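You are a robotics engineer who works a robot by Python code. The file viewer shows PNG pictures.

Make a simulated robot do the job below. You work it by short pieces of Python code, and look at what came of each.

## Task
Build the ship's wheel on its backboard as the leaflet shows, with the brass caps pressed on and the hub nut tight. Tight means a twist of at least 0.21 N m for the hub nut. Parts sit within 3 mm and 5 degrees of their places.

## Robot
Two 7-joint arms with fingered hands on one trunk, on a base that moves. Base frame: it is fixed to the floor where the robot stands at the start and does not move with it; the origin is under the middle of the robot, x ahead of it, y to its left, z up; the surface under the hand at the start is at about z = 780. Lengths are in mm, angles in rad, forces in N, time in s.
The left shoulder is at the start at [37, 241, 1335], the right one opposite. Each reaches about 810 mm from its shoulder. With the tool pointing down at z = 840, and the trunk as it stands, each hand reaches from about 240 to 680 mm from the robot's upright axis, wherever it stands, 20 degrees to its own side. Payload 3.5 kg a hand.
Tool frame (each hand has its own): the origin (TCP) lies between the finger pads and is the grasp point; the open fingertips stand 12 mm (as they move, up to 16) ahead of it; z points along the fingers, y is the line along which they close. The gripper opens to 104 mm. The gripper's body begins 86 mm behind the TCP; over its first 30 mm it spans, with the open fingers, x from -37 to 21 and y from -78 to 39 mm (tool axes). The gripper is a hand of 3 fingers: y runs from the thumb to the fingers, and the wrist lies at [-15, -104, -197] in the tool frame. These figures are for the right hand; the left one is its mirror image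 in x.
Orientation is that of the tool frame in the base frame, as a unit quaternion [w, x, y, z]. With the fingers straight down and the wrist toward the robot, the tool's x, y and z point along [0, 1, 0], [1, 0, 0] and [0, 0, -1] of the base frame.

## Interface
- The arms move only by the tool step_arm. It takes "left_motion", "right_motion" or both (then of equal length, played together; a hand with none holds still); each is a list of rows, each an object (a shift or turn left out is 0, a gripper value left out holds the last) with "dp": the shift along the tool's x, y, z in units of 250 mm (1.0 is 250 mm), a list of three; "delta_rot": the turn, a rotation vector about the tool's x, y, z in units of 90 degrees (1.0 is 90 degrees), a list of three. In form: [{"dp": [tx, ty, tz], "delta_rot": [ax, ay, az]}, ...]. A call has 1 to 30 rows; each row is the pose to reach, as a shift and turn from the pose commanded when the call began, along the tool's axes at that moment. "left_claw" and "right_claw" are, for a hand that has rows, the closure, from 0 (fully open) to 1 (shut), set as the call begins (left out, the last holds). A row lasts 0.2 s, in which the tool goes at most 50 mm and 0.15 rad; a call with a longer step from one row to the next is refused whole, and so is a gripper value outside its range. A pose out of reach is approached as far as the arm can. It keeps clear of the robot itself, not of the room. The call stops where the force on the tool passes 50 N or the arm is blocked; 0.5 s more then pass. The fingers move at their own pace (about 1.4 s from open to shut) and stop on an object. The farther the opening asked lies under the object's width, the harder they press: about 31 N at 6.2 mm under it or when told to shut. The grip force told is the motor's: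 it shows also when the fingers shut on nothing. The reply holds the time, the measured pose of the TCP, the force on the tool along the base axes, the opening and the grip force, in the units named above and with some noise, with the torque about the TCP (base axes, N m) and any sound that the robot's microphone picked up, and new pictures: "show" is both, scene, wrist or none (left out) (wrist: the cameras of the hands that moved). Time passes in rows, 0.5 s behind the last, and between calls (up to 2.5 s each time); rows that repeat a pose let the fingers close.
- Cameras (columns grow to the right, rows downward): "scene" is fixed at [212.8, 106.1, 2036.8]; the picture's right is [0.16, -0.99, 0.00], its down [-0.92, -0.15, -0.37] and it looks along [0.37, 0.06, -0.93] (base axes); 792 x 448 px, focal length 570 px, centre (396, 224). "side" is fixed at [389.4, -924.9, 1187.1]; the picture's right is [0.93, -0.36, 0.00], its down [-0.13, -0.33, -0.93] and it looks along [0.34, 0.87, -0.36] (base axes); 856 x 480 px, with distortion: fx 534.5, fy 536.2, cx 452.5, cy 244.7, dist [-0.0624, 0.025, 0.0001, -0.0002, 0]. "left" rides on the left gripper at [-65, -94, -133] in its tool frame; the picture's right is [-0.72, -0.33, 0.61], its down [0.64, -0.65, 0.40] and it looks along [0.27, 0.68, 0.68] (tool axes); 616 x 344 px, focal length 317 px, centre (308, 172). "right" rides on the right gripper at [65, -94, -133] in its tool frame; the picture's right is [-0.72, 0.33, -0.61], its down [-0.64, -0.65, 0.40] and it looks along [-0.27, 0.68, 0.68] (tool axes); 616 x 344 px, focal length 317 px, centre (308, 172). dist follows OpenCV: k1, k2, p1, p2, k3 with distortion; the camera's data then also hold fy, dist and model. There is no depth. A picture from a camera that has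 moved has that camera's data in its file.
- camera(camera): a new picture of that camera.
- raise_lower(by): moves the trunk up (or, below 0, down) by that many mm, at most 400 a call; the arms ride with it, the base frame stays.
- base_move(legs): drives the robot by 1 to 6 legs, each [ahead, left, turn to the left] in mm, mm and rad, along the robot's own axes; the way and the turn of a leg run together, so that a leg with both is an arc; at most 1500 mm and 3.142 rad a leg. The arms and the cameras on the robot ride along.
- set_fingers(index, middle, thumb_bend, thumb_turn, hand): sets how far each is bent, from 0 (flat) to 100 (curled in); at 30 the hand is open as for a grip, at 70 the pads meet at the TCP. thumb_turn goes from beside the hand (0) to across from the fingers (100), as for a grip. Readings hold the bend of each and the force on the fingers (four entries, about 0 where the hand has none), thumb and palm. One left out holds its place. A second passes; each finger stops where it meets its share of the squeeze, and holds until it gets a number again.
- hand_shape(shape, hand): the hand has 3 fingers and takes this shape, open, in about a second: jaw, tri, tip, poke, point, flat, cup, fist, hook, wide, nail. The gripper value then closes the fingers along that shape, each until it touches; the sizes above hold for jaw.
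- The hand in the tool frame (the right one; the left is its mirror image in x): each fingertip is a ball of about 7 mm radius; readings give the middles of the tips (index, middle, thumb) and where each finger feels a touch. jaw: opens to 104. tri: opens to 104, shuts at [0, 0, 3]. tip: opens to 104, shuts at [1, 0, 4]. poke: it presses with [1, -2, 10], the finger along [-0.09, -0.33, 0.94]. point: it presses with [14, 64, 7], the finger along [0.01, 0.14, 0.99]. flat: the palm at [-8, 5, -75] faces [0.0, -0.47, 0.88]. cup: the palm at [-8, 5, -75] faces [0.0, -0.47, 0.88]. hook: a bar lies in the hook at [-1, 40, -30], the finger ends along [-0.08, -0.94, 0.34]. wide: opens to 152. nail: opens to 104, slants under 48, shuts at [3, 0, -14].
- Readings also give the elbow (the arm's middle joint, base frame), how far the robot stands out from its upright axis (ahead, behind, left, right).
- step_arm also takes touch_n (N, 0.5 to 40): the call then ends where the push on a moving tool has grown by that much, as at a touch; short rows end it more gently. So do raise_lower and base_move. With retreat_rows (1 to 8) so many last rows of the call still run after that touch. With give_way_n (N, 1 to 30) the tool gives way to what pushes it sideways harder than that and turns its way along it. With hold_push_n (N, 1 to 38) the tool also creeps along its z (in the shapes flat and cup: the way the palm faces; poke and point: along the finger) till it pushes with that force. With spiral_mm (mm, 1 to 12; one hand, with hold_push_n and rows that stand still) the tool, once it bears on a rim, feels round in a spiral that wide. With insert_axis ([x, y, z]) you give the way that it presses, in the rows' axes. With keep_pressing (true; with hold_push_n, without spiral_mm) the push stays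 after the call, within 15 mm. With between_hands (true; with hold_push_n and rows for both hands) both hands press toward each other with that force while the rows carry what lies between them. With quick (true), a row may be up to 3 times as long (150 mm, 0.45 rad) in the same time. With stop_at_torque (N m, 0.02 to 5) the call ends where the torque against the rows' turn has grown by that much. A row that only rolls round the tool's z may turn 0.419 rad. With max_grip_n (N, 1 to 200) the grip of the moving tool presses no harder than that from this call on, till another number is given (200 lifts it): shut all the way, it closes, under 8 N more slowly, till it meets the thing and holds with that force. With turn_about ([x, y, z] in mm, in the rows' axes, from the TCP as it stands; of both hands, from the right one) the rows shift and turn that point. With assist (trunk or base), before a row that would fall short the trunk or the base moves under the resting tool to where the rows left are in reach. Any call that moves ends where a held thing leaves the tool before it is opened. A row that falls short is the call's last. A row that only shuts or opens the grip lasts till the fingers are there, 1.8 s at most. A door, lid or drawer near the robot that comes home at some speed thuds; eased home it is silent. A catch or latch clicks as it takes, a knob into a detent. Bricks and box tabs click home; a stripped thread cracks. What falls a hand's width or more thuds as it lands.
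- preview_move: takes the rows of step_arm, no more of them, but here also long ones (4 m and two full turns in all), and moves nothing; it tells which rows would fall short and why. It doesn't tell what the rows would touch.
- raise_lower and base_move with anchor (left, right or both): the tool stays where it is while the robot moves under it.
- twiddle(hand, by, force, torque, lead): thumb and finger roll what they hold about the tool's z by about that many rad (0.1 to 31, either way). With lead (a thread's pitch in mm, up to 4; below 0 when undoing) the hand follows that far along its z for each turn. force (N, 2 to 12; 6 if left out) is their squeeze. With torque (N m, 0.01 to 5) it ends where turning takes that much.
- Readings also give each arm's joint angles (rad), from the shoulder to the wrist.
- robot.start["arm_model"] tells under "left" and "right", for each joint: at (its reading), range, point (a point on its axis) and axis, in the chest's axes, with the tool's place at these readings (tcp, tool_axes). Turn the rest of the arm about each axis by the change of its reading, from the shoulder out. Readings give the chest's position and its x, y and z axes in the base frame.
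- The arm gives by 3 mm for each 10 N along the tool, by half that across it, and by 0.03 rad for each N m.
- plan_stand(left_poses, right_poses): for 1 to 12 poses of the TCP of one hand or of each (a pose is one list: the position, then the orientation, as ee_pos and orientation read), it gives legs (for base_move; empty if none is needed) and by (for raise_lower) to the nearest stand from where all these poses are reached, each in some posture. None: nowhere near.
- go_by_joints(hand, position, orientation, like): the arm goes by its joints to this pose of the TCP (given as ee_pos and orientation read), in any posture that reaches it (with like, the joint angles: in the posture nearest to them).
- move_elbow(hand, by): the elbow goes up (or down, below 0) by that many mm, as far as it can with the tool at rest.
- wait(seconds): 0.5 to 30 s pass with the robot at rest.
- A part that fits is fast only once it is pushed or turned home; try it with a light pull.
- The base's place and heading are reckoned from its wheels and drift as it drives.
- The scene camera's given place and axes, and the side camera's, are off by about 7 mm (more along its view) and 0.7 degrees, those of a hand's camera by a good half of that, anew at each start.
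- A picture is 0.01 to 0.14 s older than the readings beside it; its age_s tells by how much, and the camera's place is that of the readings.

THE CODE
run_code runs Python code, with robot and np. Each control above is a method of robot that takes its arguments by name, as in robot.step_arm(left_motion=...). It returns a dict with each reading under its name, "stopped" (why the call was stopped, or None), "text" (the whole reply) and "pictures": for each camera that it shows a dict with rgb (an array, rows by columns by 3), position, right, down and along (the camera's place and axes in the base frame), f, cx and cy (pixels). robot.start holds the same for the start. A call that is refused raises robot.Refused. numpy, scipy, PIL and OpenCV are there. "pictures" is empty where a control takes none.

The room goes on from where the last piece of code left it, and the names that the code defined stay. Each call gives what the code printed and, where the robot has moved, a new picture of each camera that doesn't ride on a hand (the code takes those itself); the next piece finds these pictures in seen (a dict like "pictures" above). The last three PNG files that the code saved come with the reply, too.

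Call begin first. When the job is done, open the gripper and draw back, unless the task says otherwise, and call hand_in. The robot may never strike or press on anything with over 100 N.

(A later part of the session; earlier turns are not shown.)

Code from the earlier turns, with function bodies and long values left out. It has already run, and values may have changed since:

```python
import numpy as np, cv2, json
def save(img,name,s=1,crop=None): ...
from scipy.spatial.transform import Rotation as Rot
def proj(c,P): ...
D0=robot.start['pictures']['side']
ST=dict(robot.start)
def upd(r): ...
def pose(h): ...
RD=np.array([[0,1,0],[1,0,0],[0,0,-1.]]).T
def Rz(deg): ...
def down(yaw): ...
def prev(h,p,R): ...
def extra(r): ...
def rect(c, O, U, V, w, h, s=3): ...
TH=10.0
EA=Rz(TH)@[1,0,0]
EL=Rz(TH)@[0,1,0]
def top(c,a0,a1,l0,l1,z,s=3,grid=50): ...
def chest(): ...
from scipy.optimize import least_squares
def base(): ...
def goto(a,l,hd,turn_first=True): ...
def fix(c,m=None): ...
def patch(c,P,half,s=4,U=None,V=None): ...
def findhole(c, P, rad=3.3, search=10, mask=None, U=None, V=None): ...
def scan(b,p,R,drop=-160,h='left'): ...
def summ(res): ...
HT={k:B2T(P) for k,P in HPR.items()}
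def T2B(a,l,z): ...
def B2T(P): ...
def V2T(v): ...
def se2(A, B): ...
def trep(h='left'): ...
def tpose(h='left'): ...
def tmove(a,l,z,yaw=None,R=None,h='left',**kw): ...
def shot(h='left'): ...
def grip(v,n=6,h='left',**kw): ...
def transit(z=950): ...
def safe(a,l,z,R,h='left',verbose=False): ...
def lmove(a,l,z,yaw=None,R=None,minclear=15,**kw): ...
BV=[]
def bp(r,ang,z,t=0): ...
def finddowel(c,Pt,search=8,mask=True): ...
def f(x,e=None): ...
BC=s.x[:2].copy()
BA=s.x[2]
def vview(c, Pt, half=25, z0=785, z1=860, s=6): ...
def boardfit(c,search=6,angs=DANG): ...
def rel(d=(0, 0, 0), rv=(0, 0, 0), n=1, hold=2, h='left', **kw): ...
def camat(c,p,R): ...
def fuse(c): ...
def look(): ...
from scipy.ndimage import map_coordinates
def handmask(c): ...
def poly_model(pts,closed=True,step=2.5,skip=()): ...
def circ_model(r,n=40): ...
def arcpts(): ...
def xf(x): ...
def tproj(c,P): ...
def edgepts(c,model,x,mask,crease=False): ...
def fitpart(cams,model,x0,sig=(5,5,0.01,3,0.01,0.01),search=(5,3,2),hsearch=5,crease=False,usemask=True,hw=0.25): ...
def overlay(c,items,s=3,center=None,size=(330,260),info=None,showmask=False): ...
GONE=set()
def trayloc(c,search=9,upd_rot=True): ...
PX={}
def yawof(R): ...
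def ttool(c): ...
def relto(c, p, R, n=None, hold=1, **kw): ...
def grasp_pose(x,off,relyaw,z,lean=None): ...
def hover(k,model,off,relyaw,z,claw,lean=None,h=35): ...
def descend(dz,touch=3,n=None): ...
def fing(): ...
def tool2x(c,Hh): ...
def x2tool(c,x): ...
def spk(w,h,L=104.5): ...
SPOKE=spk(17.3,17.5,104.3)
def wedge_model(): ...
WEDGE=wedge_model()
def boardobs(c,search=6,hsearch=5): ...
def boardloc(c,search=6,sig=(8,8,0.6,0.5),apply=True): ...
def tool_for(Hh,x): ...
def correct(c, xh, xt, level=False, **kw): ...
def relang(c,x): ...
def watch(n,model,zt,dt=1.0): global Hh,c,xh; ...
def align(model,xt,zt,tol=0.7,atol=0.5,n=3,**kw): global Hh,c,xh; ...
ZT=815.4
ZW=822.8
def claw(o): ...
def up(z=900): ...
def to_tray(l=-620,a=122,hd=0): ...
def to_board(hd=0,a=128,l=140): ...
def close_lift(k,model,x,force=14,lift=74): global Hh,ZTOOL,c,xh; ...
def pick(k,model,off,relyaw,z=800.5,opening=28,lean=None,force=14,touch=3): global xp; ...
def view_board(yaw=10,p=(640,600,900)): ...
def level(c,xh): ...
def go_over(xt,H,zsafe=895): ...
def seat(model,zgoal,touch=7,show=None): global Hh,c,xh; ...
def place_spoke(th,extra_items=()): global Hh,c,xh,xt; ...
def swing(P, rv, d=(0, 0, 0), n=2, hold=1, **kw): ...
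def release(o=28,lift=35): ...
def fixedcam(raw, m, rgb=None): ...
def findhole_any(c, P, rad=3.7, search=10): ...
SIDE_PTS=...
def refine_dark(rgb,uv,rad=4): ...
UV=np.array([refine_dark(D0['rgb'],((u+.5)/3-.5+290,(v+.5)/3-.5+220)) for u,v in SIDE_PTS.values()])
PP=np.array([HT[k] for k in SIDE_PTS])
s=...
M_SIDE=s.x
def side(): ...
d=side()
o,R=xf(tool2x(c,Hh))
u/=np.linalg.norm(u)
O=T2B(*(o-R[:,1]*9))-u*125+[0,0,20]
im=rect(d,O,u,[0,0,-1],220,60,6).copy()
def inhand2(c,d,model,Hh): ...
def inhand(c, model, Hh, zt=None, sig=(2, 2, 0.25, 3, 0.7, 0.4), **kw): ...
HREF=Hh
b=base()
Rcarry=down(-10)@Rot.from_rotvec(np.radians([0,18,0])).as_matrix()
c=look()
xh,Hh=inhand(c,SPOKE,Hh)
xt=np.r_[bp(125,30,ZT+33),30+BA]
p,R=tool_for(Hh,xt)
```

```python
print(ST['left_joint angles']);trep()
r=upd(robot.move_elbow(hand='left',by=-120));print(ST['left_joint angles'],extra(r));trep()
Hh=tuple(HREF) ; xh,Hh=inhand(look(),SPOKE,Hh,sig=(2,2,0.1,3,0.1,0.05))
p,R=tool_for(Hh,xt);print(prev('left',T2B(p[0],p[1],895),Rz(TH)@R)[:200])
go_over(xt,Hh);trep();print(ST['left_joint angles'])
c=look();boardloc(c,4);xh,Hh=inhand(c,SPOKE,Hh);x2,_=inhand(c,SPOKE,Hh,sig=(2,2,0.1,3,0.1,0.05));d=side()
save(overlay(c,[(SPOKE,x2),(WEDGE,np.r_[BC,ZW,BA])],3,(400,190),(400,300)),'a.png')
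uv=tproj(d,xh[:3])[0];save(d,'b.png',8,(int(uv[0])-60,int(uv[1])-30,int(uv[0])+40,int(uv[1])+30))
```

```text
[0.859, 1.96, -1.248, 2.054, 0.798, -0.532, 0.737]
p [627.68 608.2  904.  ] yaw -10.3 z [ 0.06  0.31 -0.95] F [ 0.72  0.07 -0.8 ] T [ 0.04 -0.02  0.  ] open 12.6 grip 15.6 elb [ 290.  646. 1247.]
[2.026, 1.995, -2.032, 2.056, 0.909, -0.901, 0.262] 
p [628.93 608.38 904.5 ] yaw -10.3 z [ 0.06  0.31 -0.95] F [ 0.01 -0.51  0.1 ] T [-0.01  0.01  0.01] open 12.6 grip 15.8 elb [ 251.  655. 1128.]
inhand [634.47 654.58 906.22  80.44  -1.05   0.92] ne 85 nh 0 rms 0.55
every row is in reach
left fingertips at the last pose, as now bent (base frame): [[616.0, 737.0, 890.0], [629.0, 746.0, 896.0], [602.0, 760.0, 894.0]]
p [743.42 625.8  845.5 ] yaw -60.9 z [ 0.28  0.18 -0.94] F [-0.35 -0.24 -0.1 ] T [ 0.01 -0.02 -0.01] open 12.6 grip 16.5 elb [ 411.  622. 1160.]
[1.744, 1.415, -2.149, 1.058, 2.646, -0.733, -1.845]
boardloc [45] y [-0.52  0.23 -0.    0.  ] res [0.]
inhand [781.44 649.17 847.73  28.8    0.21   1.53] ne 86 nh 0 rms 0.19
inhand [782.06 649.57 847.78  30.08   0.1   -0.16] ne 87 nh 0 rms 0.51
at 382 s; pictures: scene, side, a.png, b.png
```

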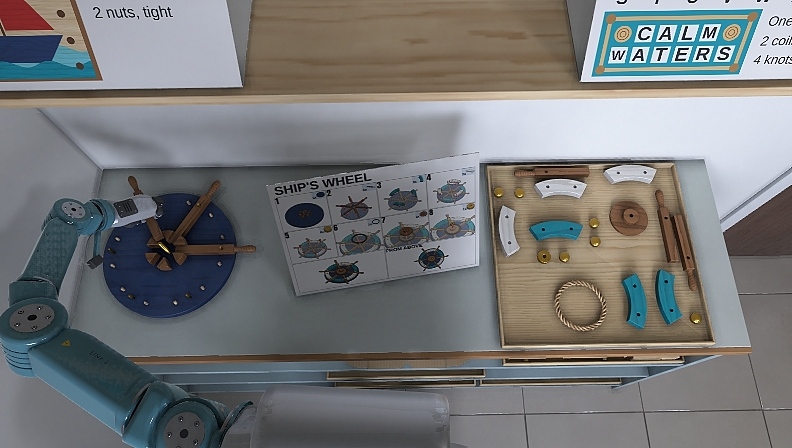

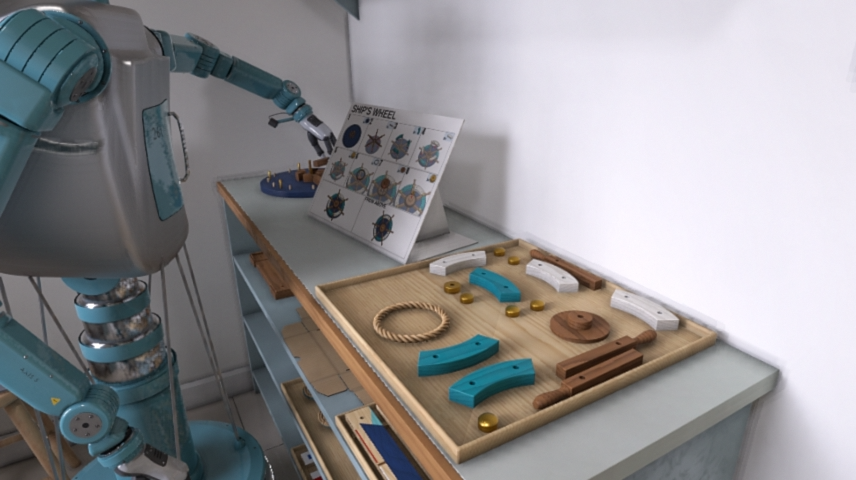

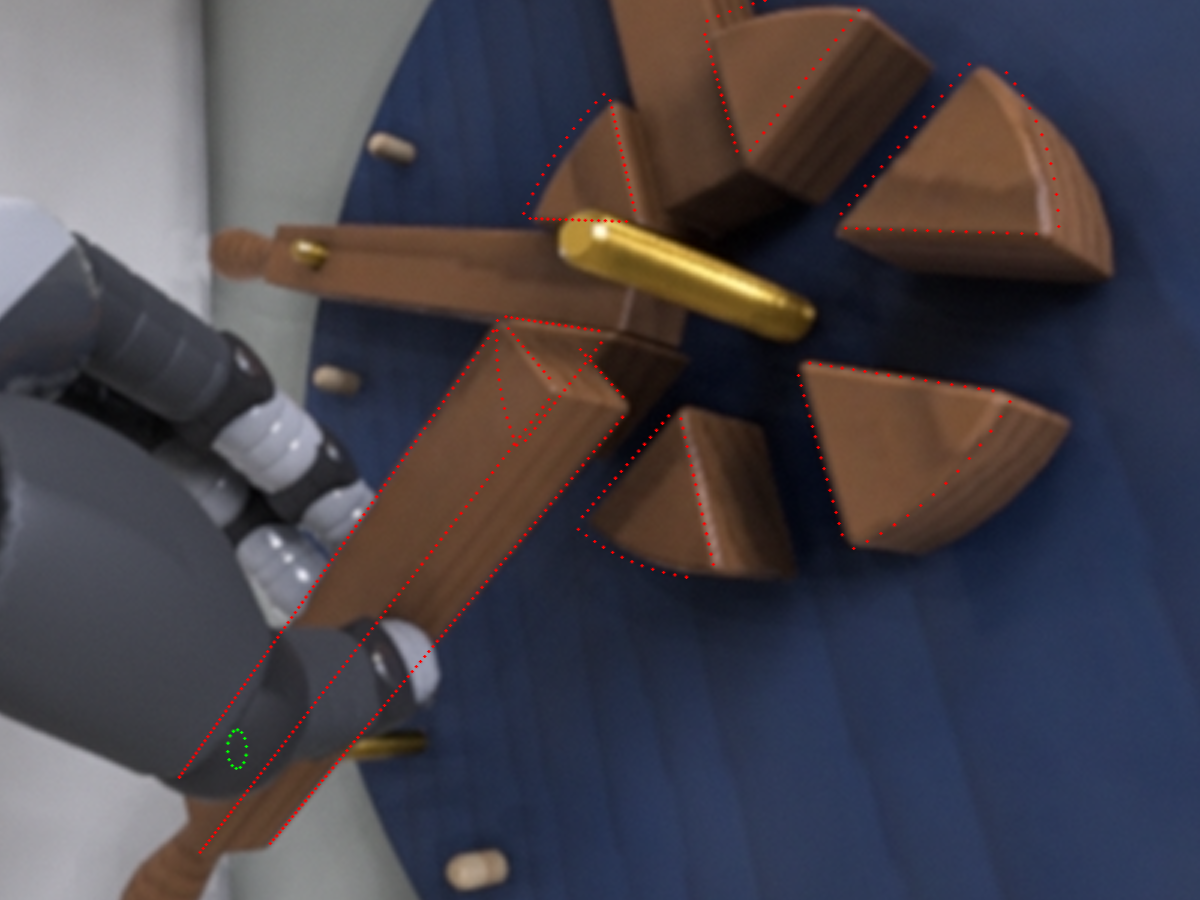

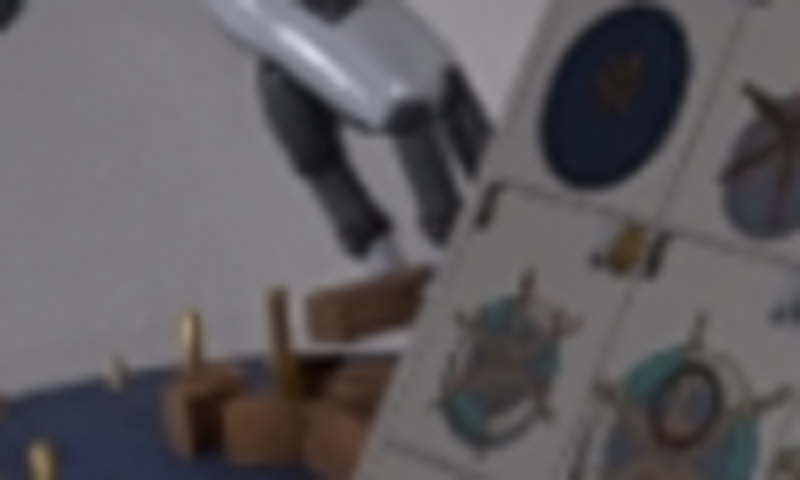

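```python
def wedge_model(ro=45.0,hw=9.8):
    parts=[];a0=np.radians(30)-np.arcsin(hw/ro)
    for k in range(6):
        pts=[(hw*2,0)]+[(ro*np.cos(t),ro*np.sin(t)) for t in np.linspace(-a0,a0,8)]
        parts.append((poly_model(np.array(pts)@Rz(60*k)[:2,:2].T,step=1.5),0,None))
    return dict(parts=parts,holes=[])
WEDGE=wedge_model();STIFF=(2,2,0.1,3,0.1,0.05)
e=align(SPOKE,xt,None,sig=STIFF);H1=Hh;c_h=c
r=descend(xh[2]-(ZW+18-5),touch=3,n=8);r=upd(robot.wait(seconds=0.5));print(V2T(r['left_mean force']),V2T(r['left_torque']))
c=look();boardloc(c,4);xh,Hh=inhand(c,SPOKE,Hh,sig=STIFF);print(relang(c_h,tool2x(c_h,H1)),relang(c,xh))
save(overlay(c,[(SPOKE,tool2x(c,H1)),(WEDGE,np.r_[BC,ZW,BA])],3,(400,190),(400,300)),'a.png')
```

```text
boardloc [45, 345] y [-0.43 -0.24  0.55  0.08] res [0.1 0.2]
inhand [782.58 649.67 847.22  29.99   0.1   -0.16] ne 87 nh 0 rms 0.51
aligned [ 0.23 -0.54 -1.18  0.01]
[-0.86  0.76 -0.03] [ 0.05 -0.01  0.03]
boardloc: nothing
inhand [783.46 648.74 835.57  29.42   0.09  -0.16] ne 82 nh 0 rms 0.51
[43.34 -2.95 12.76 91.07 -0.71 18.97] [43.39 -2.48 12.84 90.48 -0.91 18.94]
at 384 s; pictures: scene, side, a.png
```

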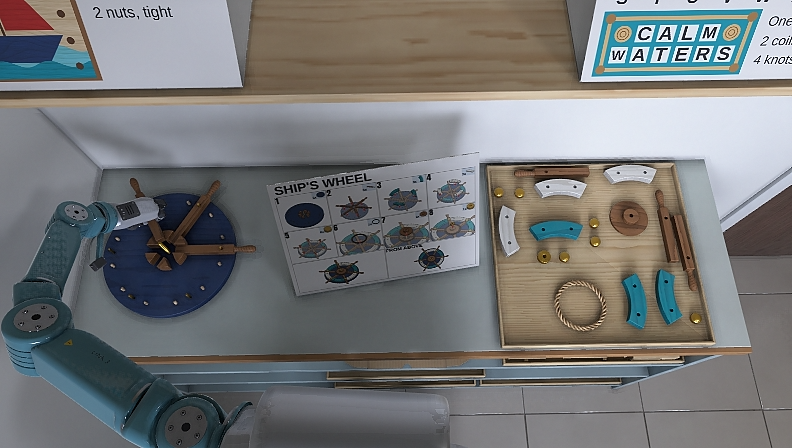

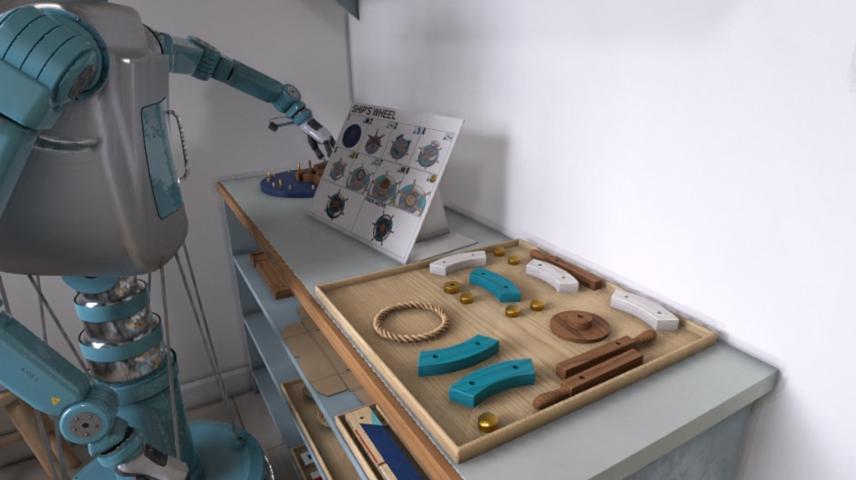

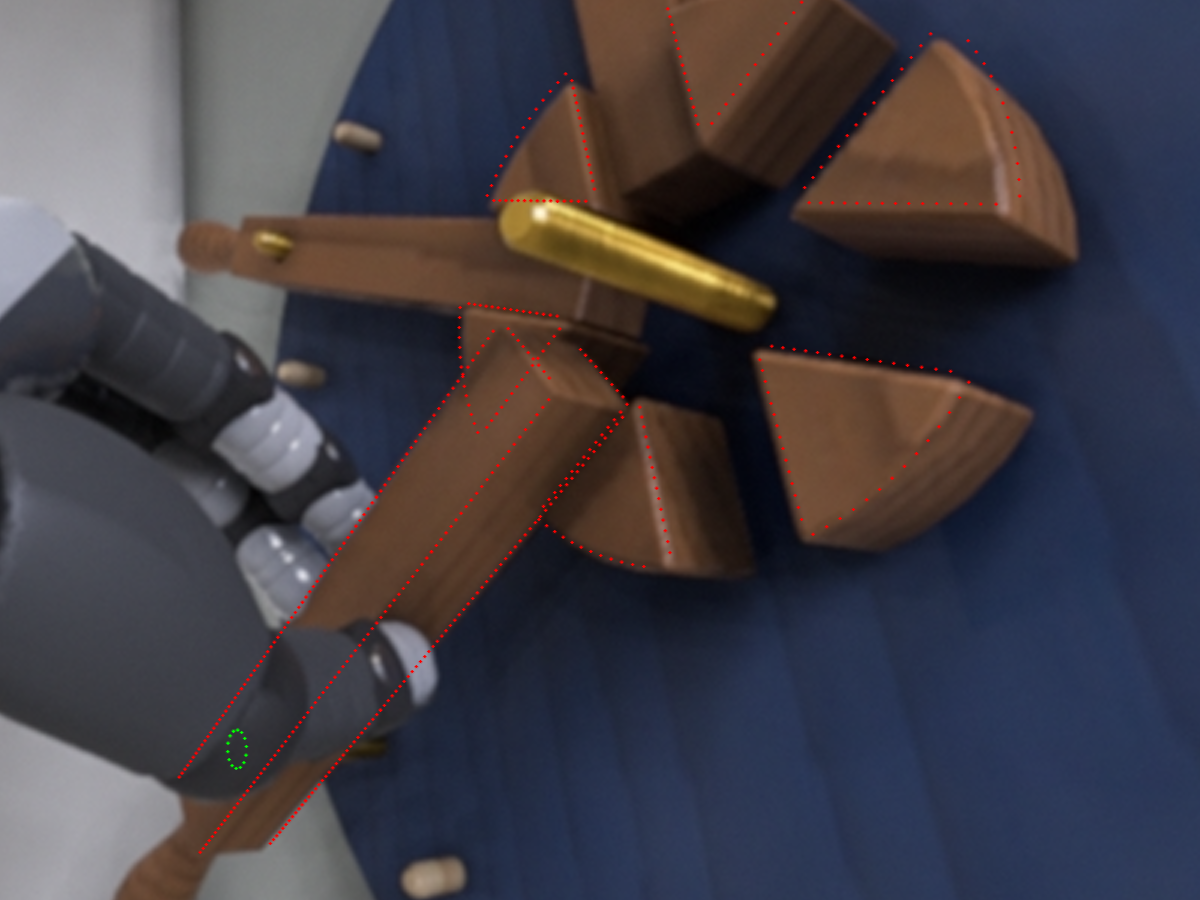

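```python
zt=seat(SPOKE,ZT)
def spokes(ths): return [(SPOKE,np.r_[bp(125,t,ZT),t+BA]) for t in ths]
if zt<ZT+2.5:
    release(24);up(885);lmove(690,650,895,20,hold=2);c=look();boardloc(c,5)
save(overlay(c,spokes([-90,-30,30]),2),'a.png');trep()
```

```text
part top at 815.6 (goal 815.4) no stop
tips [[-5.7, 11.7, 4.3], [10.8, 11.3, 4.3], [0.2, -15.1, 2.7]] ff [9.2, 5.2, 0.0, 0.1, 17.1, 0.1] open 12.6 grip 16.6
boardloc [15, 45, 315, 345] y [ 0.01  0.16 -0.6  -0.27] res [0.  0.1 0.1 0.1]
p [689.07 648.82 894.1 ] yaw 20.1 z [-0.   -0.01 -1.  ] F [-0.22 -0.67 -0.4 ] T [ 0.01  0.01 -0.01] open 22.4 grip 0.0 elb [ 322.  647. 1185.]
at 395 s; pictures: scene, side, a.png
```

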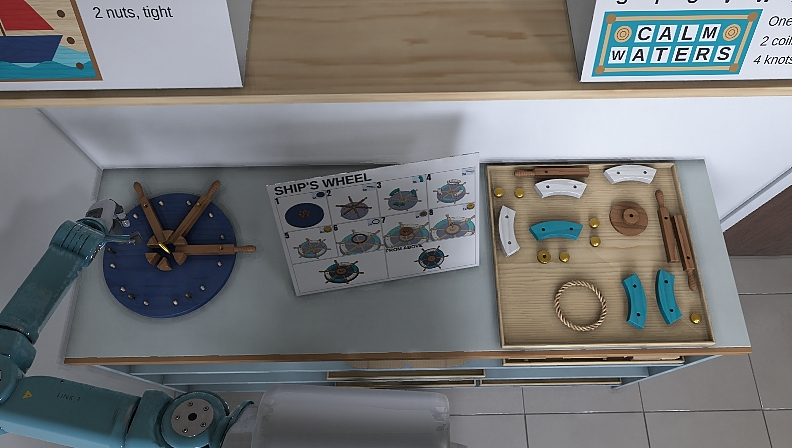

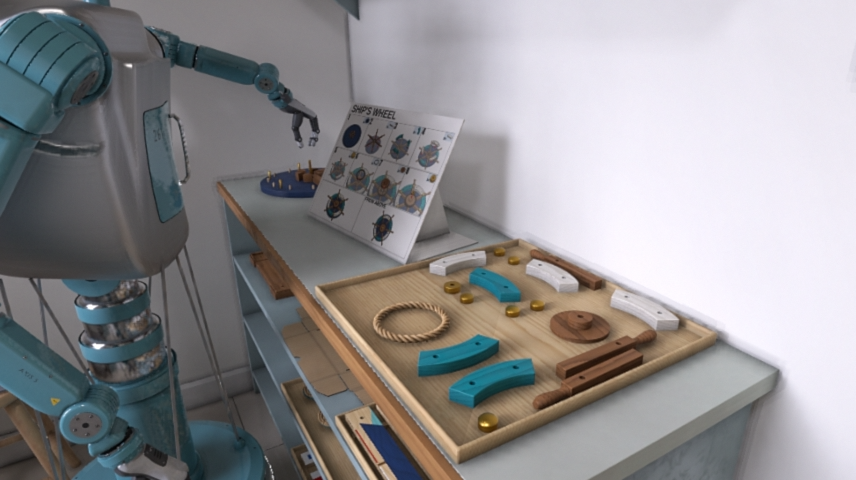

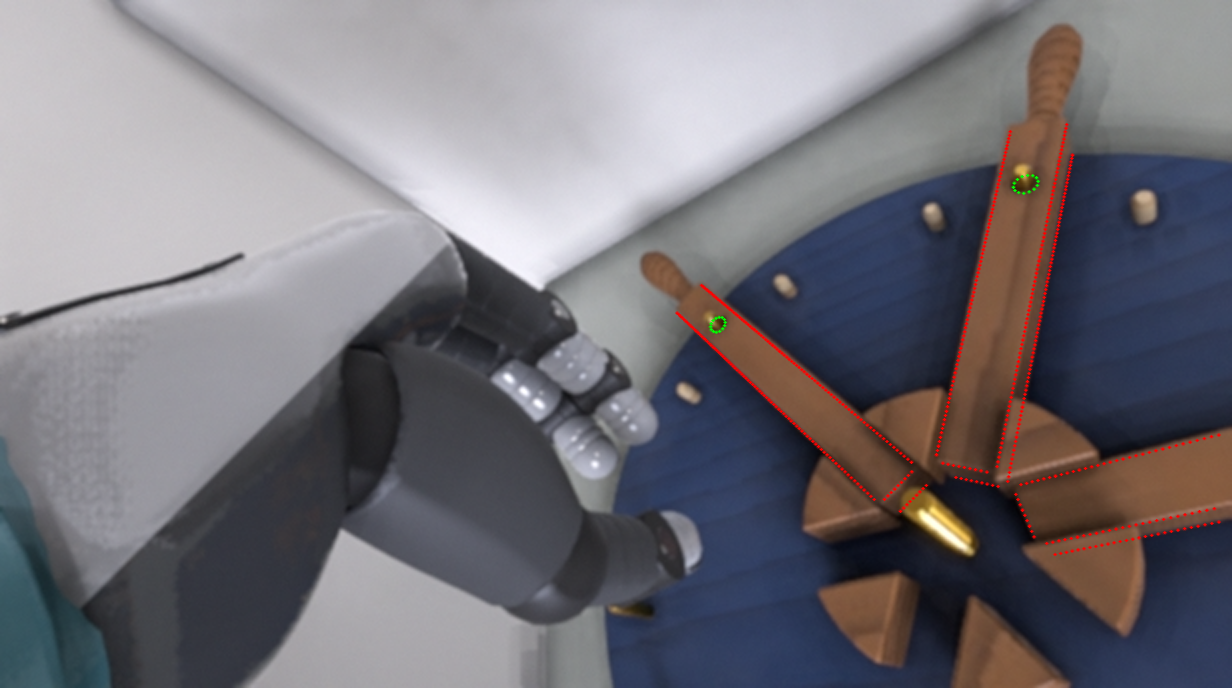

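```python
def transit(z=950):
    b=base()
    if abs(b[2])>4:
        if b[1]>0: lmove(600,420,950,-10)
        goto(b[0],b[1],0)
        b=base()
    lmove(555,b[1]+270,z,0)
_trayloc=trayloc
def trayloc(c,search=14,**kw): return _trayloc(c,search,**kw)
to_tray(-740);print(ST['left_joint angles'])
lmove(650,-440,890,0,hold=2);c=look();trayloc(c)
r=upd(robot.hand_shape(shape='point',hand='left'));fing()
c=look();d=side();p,R=pose('left')
save(c,'a.png',1.5);save(rect(d,p-R[:,1]*100-R[:,2]*140,R[:,1],R[:,2],200,170,3),'b.png')
```

```text
base [130.87 138.88   0.05] None 
base [ 125.17 -749.68   -0.01] None 
[1.407, 1.311, -1.326, 2.464, 0.869, -1.339, 1.208]
trayloc ['W3a', 'hub', 'T3a', 'W2a', 'W2b', 'S5'] shift [ 0.53 -8.27] dth 0.28 res 0.48
tips [[-12.8, 62.9, 0.2], [9.8, -7.6, -51.2], [-18.0, 32.9, -26.9]] ff [0.1, 0.0, 0.1, 0.1, 0.0, 0.0] open 0.1 grip 0.0
at 409 s; pictures: scene, side, a.png, b.png
```

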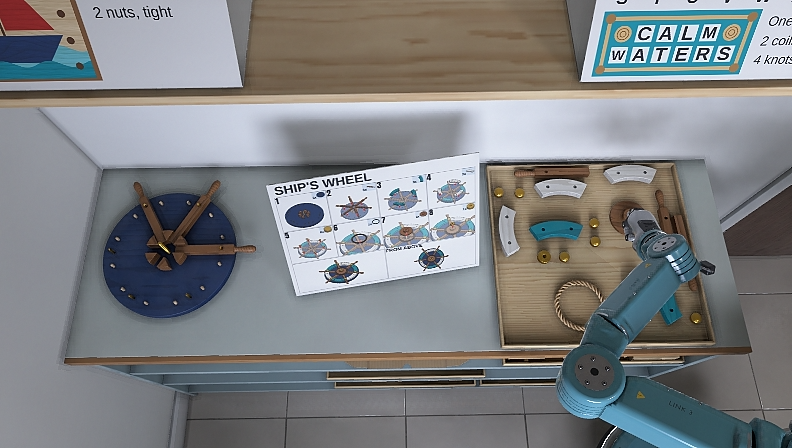

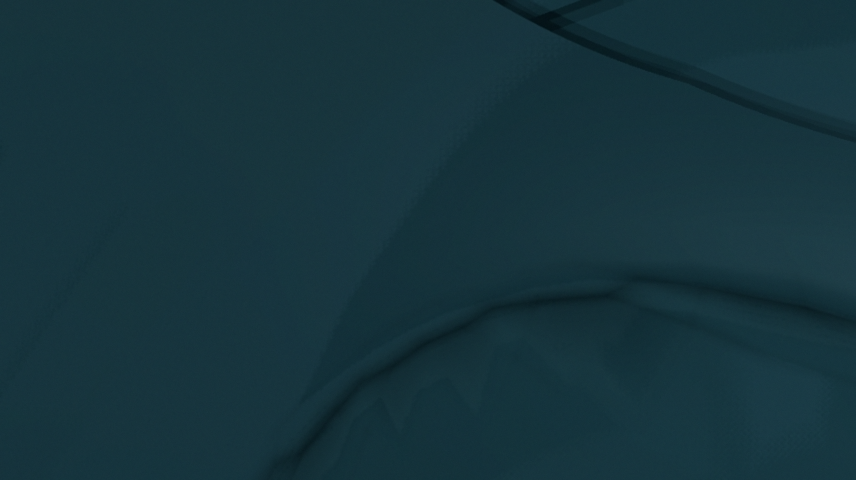

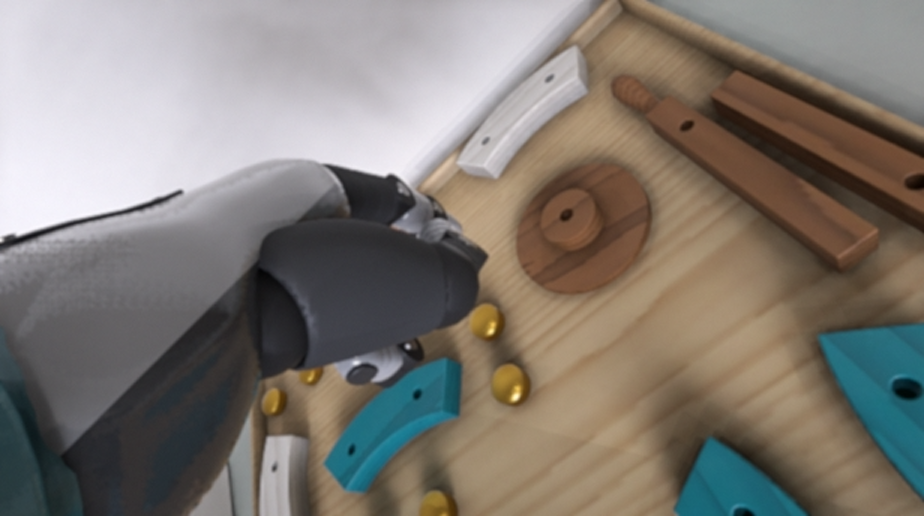

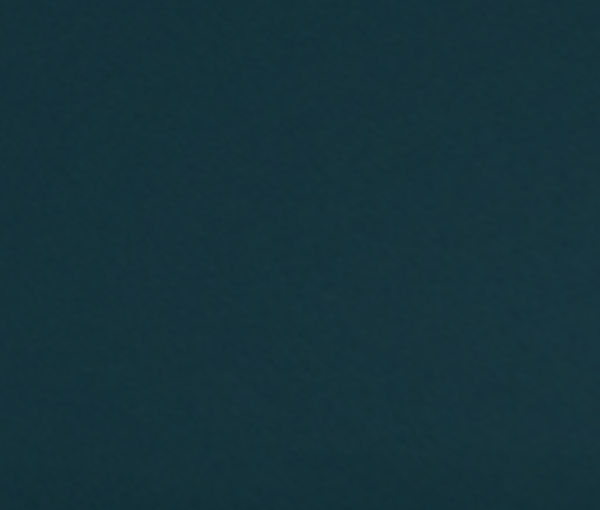

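```python
goto(124,-640,0)
lmove(650,-470,890,0,hold=2);c=look();trayloc(c)
def tipto(P,R,j=0,**kw):
    p=np.array(P,float)-R@np.array(ST['left_fingertips'][j]);return lmove(*p,R=R,**kw)
def tipnow(j=0):
    p,R=tpose();return p+R@np.array(ST['left_fingertips'][j])
def drag(a,l,d,R=None,zexp=807.5,sink=1.0,n=None):
    R=down(0) if R is None else R
    tipto((a,l,840),R);tipto((a,l,820),R,step=10,hold=1);print('tip',tipnow())
    r=rel((0,0,zexp-4-820),n=10,hold=0,touch_n=2);print('down',bool(r['stopped']),tipnow(),V2T(ST['left_wrist_force']),ST['left_finger forces'])
    if r['stopped']: rel((0,0,-sink),n=1,hold=0)
    r=rel((d[0],d[1],0),n=n or int(np.ceil(np.hypot(*d)/3)),hold=0,touch_n=9);print('drag',bool(r['stopped']),tipnow(),V2T(ST['left_wrist_force']))
    rel((-d[0]*0.05,-d[1]*0.05,35),n=3,hold=0)
drag(708,-580,(0,28))
lmove(640,-470,890,0,hold=2);c=look();save(top(c,560,840,-640,-400,803.5,3),'a.png')
```

```text
base [ 125.61 -633.66   -0.12] None 
trayloc ['W3a', 'T1a', 'hub', 'T3a', 'W2a', 'W2b', 'S5', 'S6'] shift [1.81 1.34] dth 0.06 res 1.55
tip [ 707.15 -581.82  818.76]
down False [ 707.16 -583.01  803.45] [-0.08  0.12  0.6 ] [0.1, 0.0, 0.0, 0.0, 0.1, 0.1]
drag False [ 707.23 -552.8   803.14] [-0.45  0.29  0.1 ]
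at 420 s; pictures: scene, side, a.png
```

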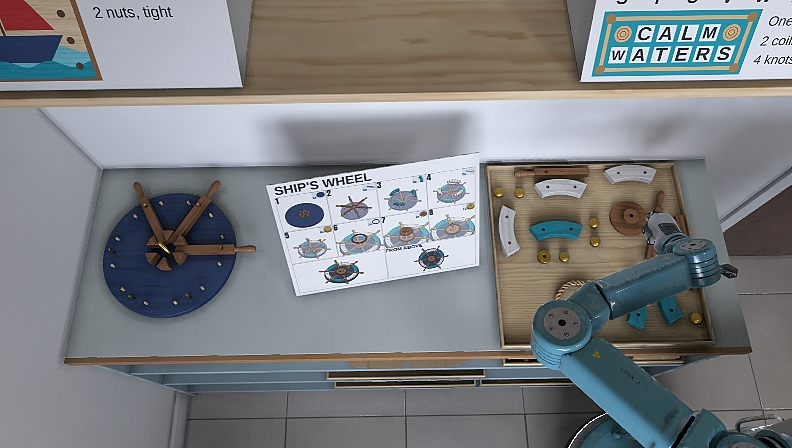

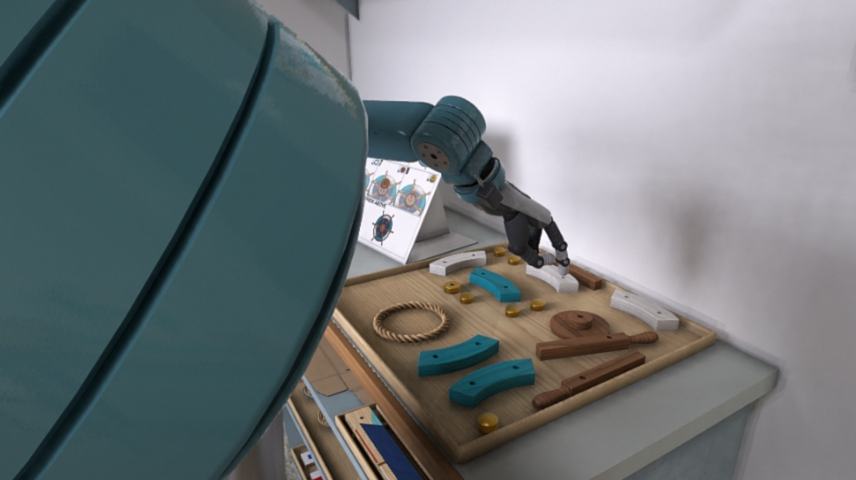

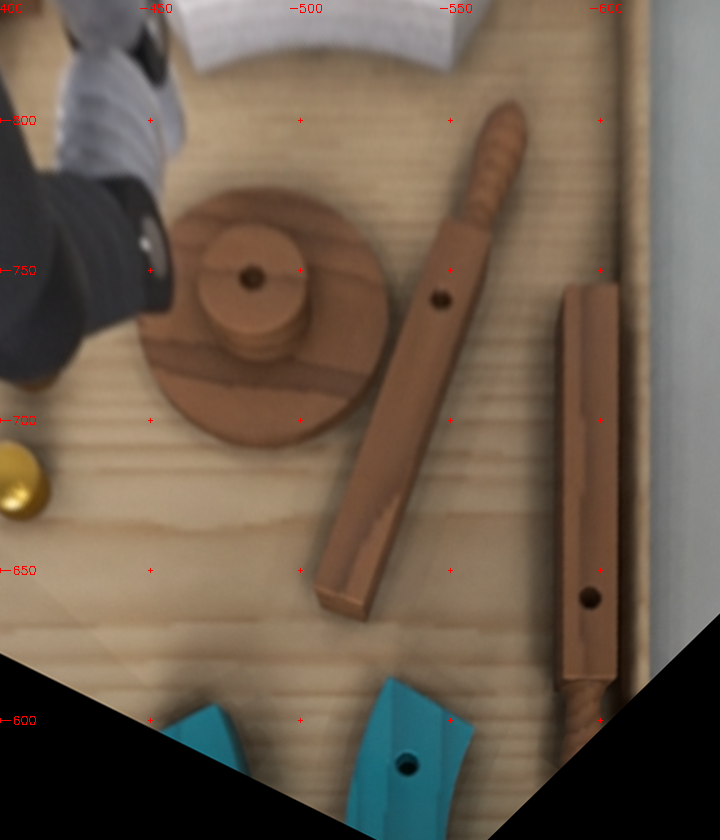

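```python
GONE.add('S5');GONE.add('S6')
upd(robot.hand_shape(shape='jaw',hand='left'));grip(claw(24),6);c=look();trayloc(c)
x,i=fitpart(c,SPOKE,[740,-547,803.5,-19.5],sig=(3,3,0.01,2,0.01,0.01),search=(5,3,2));print(x,i['ne'],i['nh'],i['rms']);PX['S5']=x
x,i=fitpart(c,SPOKE,[641,-596,803.5,180],sig=(3,3,0.01,2,0.01,0.01),search=(5,3,2));print(x,i['ne'],i['nh'],i['rms']);PX['S6']=x
for ln in(0,12):
    p,R=grasp_pose(PX['S5'],(-45,0),-90,801,(0,ln,0))
    print(ln,[summ(scan(b,p,R)) for b in[(124,-640,0),(124,-600,-20)]])
```

```text
trayloc ['W3a', 'T1a', 'hub', 'T3a', 'W2a', 'W2b'] shift [0.72 1.07] dth 0.00 res 1.33
[ 739.7  -548.01  803.5   -19.3    -0.      0.  ] 177 1 0.1598841469079021
[ 640.46 -598.21  803.5   179.84   -0.      0.  ] 175 1 0.37470799533400495
0 ['ez1075 m0.42 q4=0.5 table69 (worst table69)', 'ez1075 m0.88 q4=1.2 table69 (worst table69)']
12 ['ez1075 m0.82 q4=1.0 table67 (worst table67)', 'ez1075 m0.99 q4=1.5 table67 (worst table67)']
at 424 s; pictures: scene, side
```

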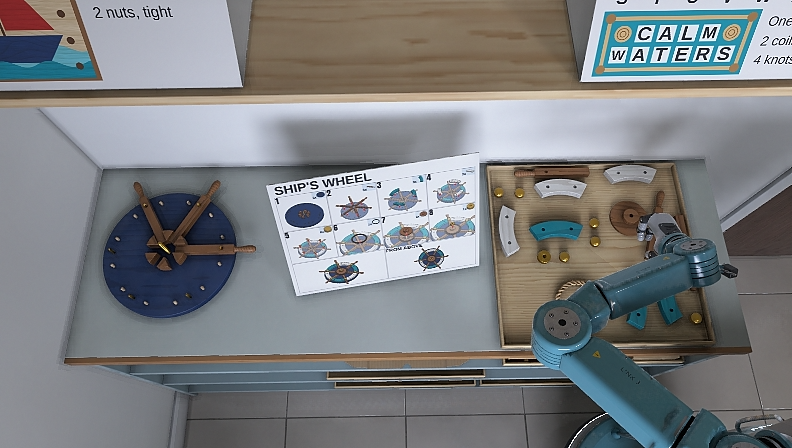

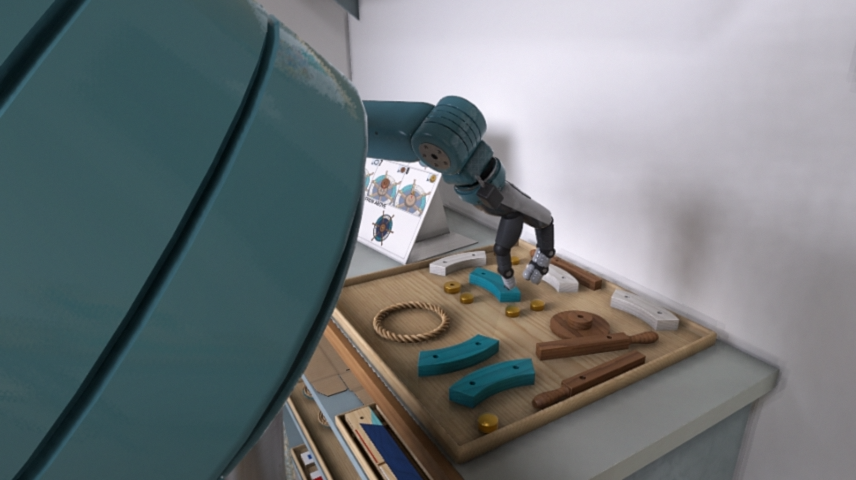

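```python
goto(124,-600,-20)
lmove(660,-450,890,-15,hold=2);c=look();trayloc(c)
x,i=fitpart(c,SPOKE,PX['S5'][:4],sig=(3,3,0.01,2,0.01,0.01),search=(5,3,2));print(x,i['ne'],i['nh'],i['rms']);PX['S5']=x
p,R=grasp_pose(PX['S5'],(-45,0),-90,801);lmove(p[0],p[1],880,R=R)
pick('S5',SPOKE,(-45,0),-90,801,opening=24,force=16)
d=side();xh,Hh=inhand2(c,d,SPOKE,Hh);HREF=Hh;ZTOOL=Hh[0][2];print(relang(c,xh))
```

```text
base [ 124.49 -608.    -19.49] None 
trayloc ['hub', 'T3a', 'W2b'] shift [-0.56 -1.29] dth -0.20 res 0.47
[ 739.95 -547.3   803.5   -19.22    0.      0.  ] 93 1 0.1341407610653248
fit S5 [ 740.34 -546.95  803.5   -19.22] d [ 0.39  0.35  0.   -0.  ] 130 0 0.38
tips [[-4.4, 13.7, 3.9], [11.0, 13.9, 3.8], [0.0, -14.2, 2.6]] ff [9.9, 5.0, 0.1, 0.0, 14.8, 0.1] open 12.8 grip 15.8
gripped [ 742.81 -546.77  803.58  -20.55    0.61    1.4 ] 71 0.31
inhand [ 740.71 -540.17  863.47  -19.01   -0.55   25.03] ne 54 nh 0 rms 0.75
tips [[-4.4, 13.7, 3.9], [11.0, 13.9, 3.8], [0.0, -14.2, 2.6]] ff [9.9, 5.2, 0.0, 0.1, 14.9, 0.1] open 12.8 grip 15.9
rel [43.08 -6.29 13.04 89.89 -0.95 24.87]
two views [ 741.95 -535.55  866.7   -20.    -33.59    0.63] [40, 128] 0.53
[ 42.72 -11.08   9.84  89.01 -33.92   0.42]
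at 438 s; pictures: scene, side, a.png
```

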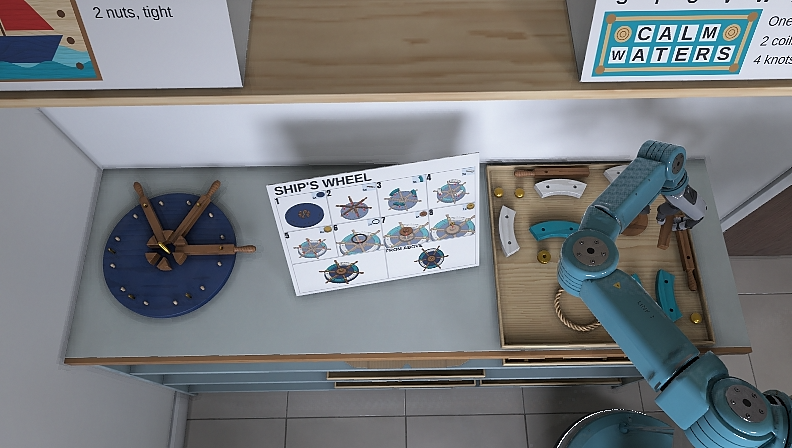

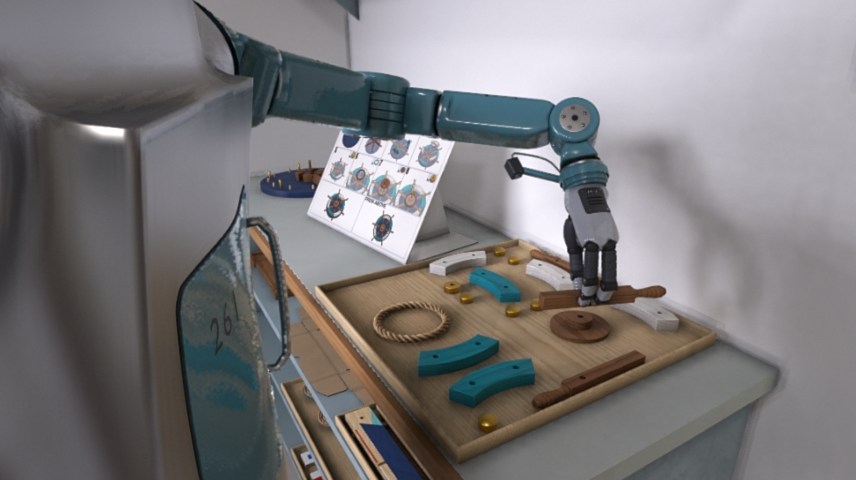

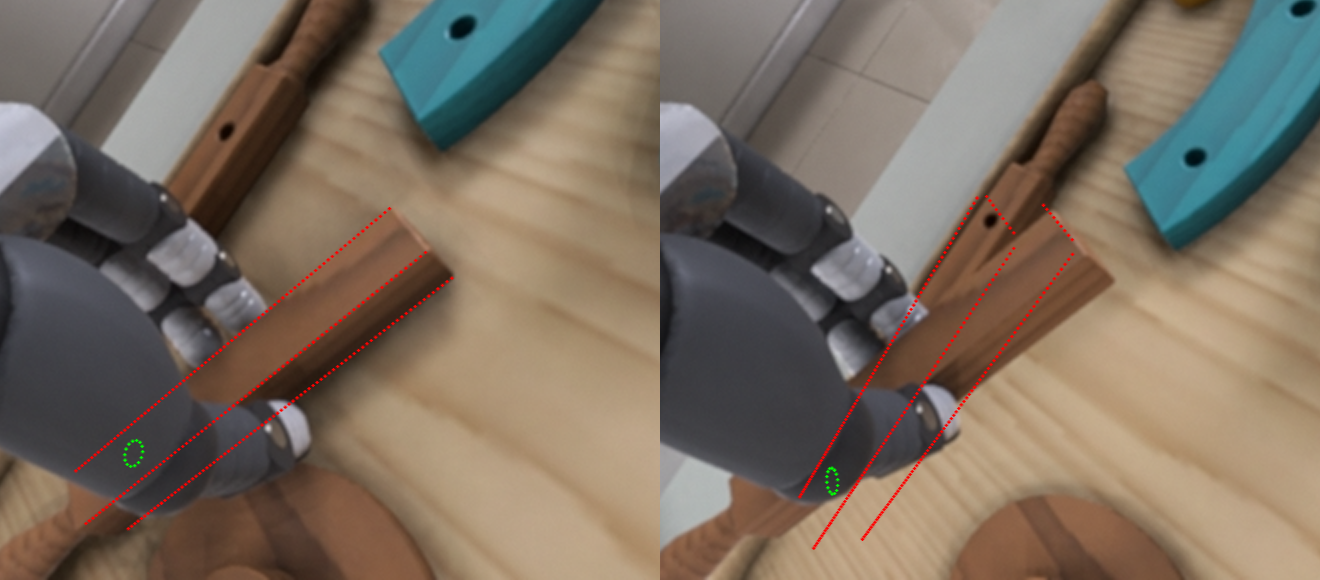

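```python
def rob(r): return np.sign(r)*np.sqrt(np.log1p(r*r))
def fitpart(cams,model,x0,sig=(5,5,0.01,3,0.01,0.01),search=(5,3,2),hsearch=5,crease=False,usemask=True,hw=0.25):
    if isinstance(cams,dict): cams=[cams]
    x=np.array(list(x0)+[0]*(6-len(x0)),float);x0=x.copy();sig=np.array(sig,float)
    masks=[(c['mask'] if 'mask' in c else handmask(c)) if usemask else None for c in cams]
    ims=[np.sqrt(c['rgb'].astype(np.float32)) for c in cams]
    for it,sr in enumerate(search):
        o,R=xf(x);data=[];hs=[]
        for c,m,im in zip(cams,masks,ims):
            if 'dist' in c: continue
            for h in model['holes']:
                Rb=Rz(TH)@R;md=None if m is None else cv2.dilate(m,np.ones((9,9)))
                d=findhole(c,T2B(*(o+R@h)),model.get('hr',3.7),hsearch if it==0 else 3,md,U=Rb[:,0],V=-Rb[:,1])
                if d and d['score']>0.08: hs.append((c,np.array(h,float),d['uv']))
        if it==0 and hs:
            s=least_squares(lambda y:np.r_[np.concatenate([(tproj(c,xf(y)[0]+xf(y)[1]@h)[0]-uv)/0.5 for c,h,uv in hs]),(y-x0)/sig],x,x_scale=sig);x=s.x;o,R=xf(x)
        for c,m,im in zip(cams,masks,ims):
            if not model['parts']: continue
            E=edgepts(c,model,x,m,crease)
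            if len(E)==0: continue
            uv=tproj(c,o+E[:,:3]@R.T);t=tproj(c,o+(E[:,:3]+0.3*E[:,3:])@R.T)-uv;t/=np.linalg.norm(t,axis=1)[:,None];n=np.c_[t[:,1],-t[:,0]]
            srr=sr if 'dist' not in c else max(2,sr*0.5)
            ss=np.arange(-srr-1,srr+1.01,0.25);prof=0
            for dt in(-1.2,0,1.2):
                Q=uv[:,None]+n[:,None]*ss[None,:,None]+t[:,None]*dt
                prof=prof+np.stack([map_coordinates(im[...,k],[Q[...,1],Q[...,0]],order=1,mode='nearest') for k in range(3)],-1)/3
            g=prof[:,8:]-prof[:,:-8];sc=ss[4:-4]
            gm=g.mean(2,keepdims=True);G=np.sqrt((gm[...,0]**2)*1.0+4*((g-gm)**2).sum(2))
            j=(G*np.exp(-0.5*(sc/(1.5*srr))**2)).argmax(1);gj=G[np.arange(len(j)),j]
            ok=(gj>0.35)&(j>0)&(j<len(sc)-1)
            W=np.maximum(G-0.6*gj[:,None],0)*(np.abs(np.arange(len(sc))[None]-j[:,None])<=6);off=(W*sc).sum(1)/np.maximum(W.sum(1),1e-6)
            data.append((c,E[ok,:3],(uv+n*off[:,None])[ok],n[ok],np.clip(gj[ok]/1.5,0.2,1)))
        scale=max(0.8,sr*0.4)
        def raw(y):
            o,R=xf(y);r=[((tproj(c,o+P@R.T)-q)*n).sum(1)*w/scale for c,P,q,n,w in data]
            r+=[(tproj(c,o+R@h)[0]-uv)/hw for c,h,uv in hs]
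            return np.concatenate(r+[np.zeros(0)])
        ne=sum(len(d[1]) for d in data)
        def f(y):
            r=raw(y);return np.r_[rob(r[:ne]),np.sign(r[ne:])*np.sqrt(2*(np.sqrt(1+r[ne:]**2)-1)),(y-x0)/sig]
        s=least_squares(f,x,x_scale=sig);x=s.x
    r=raw(x)
    return x,dict(ne=ne,nh=len(hs),rms=float(np.sqrt(np.mean(r[:ne]**2))*scale) if ne else 0,hres=np.round(r[ne:]*hw,2),data=data,hs=hs)
def close_lift(k,model,x,force=14,lift=74):
    global Hh,c,xh,ZTOOL,HREF
    c0=look()
    r=grip(1.0,7,max_grip_n=force);fing();c1=look()
    xg,i=fitpart(c1,model,x[:4],sig=(3,3,0.1,3,0.1,0.05),search=(9,5,3,2));print('gripped',xg,i['ne'],round(i['rms'],2));Hh=x2tool(c1,xg);HREF=Hh
    ZTOOL=Hh[0][2];GONE.add(k)
    rel((0,0,24),n=6,hold=0);r=rel((0,0,lift-24),n=2,hold=2);c=look();xh,Hh=inhand(c,model,Hh,sig=(2,2,0.1,3,0.2,0.1));fing();print('rel',relang(c,xh))
    save(np.hstack([overlay(c0,[(model,x)],2,(360,200),(330,290)),overlay(c,[(model,xh)],2,(360,200),(330,290))]),'a.png')
def edgepts(c,model,x,mask,crease=False):
    o,R=xf(x);cp=R.T@(B2T(c['position'])-o);out=[];Hh_,Ww=c['rgb'].shape[:2]
    for (P,N),zt,zb in model['parts']:
        face=((cp[:2]-P)*N).sum(1)
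        for sel,z in((face<0,zt),(face>6,zb))+(((face>=0,zt),) if crease else()):
            if z is None: continue
            for p,n in zip(P[sel],N[sel]): out.append([p[0],p[1],z,-n[1],n[0],0])
    E=np.array(out);uv=tproj(c,o+E[:,:3]@R.T);ok=(uv[:,0]>5)&(uv[:,0]<Ww-6)&(uv[:,1]>5)&(uv[:,1]<Hh_-6)&((o+E[:,:3]@R.T-B2T(c['position']))@V2T(c['along'])>20)
    E=E[ok];uv=uv[ok]
    if mask is not None: E=E[mask[uv[:,1].round().astype(int),uv[:,0].round().astype(int)]==0]
    return E
def showside(d,items,P,w=130,h=60,s=6):
    uv=tproj(d,P)[0];im=overlay(d,items,s);u0=int(max(0,uv[0]-w/2));v0=int(max(0,uv[1]-h/2));return im[v0*s:(v0+h)*s,u0*s:(u0+w)*s]
c=look();d=side()
Hh=(np.array([43.5,-1.,-2.8]),RD.T@Rz(89));xh,Hh=inhand2(c,d,SPOKE,Hh);HREF=Hh;ZTOOL=Hh[0][2];print(relang(c,xh))
x1,_=inhand(c,SPOKE,Hh,sig=STIFF)
save(overlay(c,[(SPOKE,xh)],2,(360,200),(330,290)),'a.png');save(showside(d,[(SPOKE,xh)],xh[:3]-[20,0,0],170),'b.png')
```

```text
two views [ 741.38 -547.78  875.88  -20.07    0.4     1.25] [66, 163] 0.46
[46.18  0.61  0.58 89.12  0.06  1.08]
inhand [ 741.35 -547.73  875.9   -20.06    0.41    1.26] ne 63 nh 0 rms 0.51
at 438 s; pictures: a.png, b.png
```

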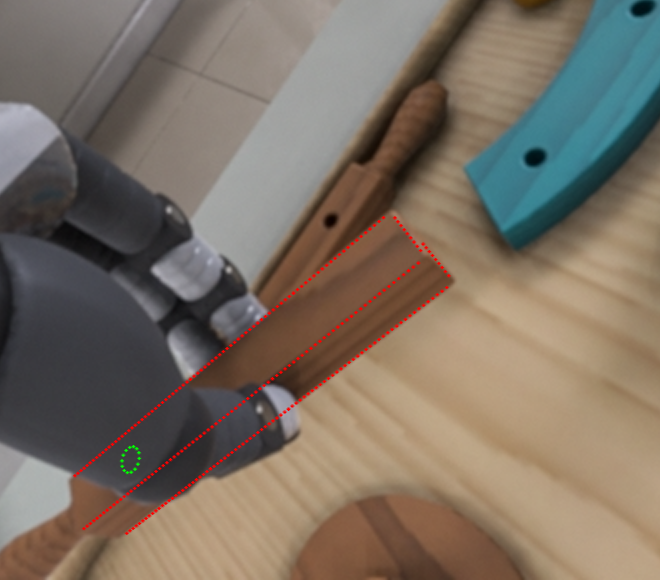

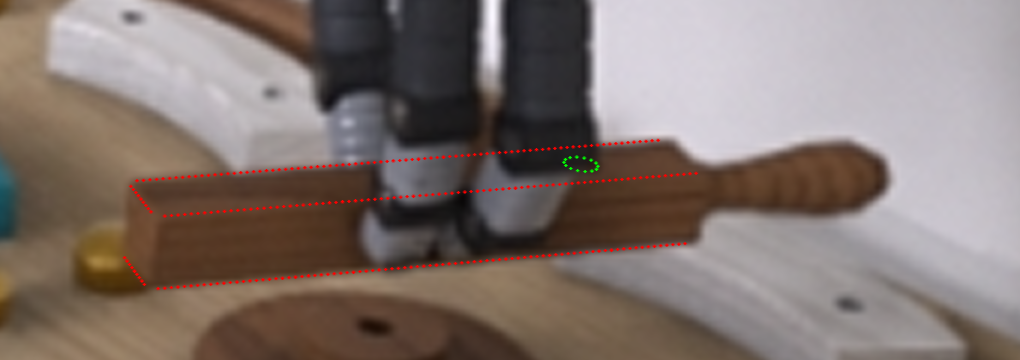

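```python
up(930);lmove(600,-480,950,-40);to_board()
lmove(640,600,900,10,hold=2);c=look();boardloc(c,14);c=look();boardloc(c,4);xh,Hh=inhand(c,SPOKE,Hh,sig=STIFF)
save(np.hstack([top(c,700,920,700,840,780.5,4,20),top(fix(BV[6]),700,920,700,840,780.5,4,20)]),'a.png')
```

```text
base [ 123.94 -606.61   -0.04] None 
base [113.47 145.82   0.13] None 
boardloc [15, 105, 225, 255, 285, 315, 345] y [-5.55  0.87 -0.29  0.24] res [0.1 0.3 0.  0.1 0.2 0.  0.1]
boardloc [15, 105, 225, 255, 285, 315, 345] y [-0.01  0.01 -0.23 -0.  ] res [0.2 0.3 0.  0.1 0.1 0.1 0.1]
inhand [639.36 642.55 899.9   98.7   -0.01   1.31] ne 65 nh 0 rms 0.93
at 450 s; pictures: scene, side, a.png
```

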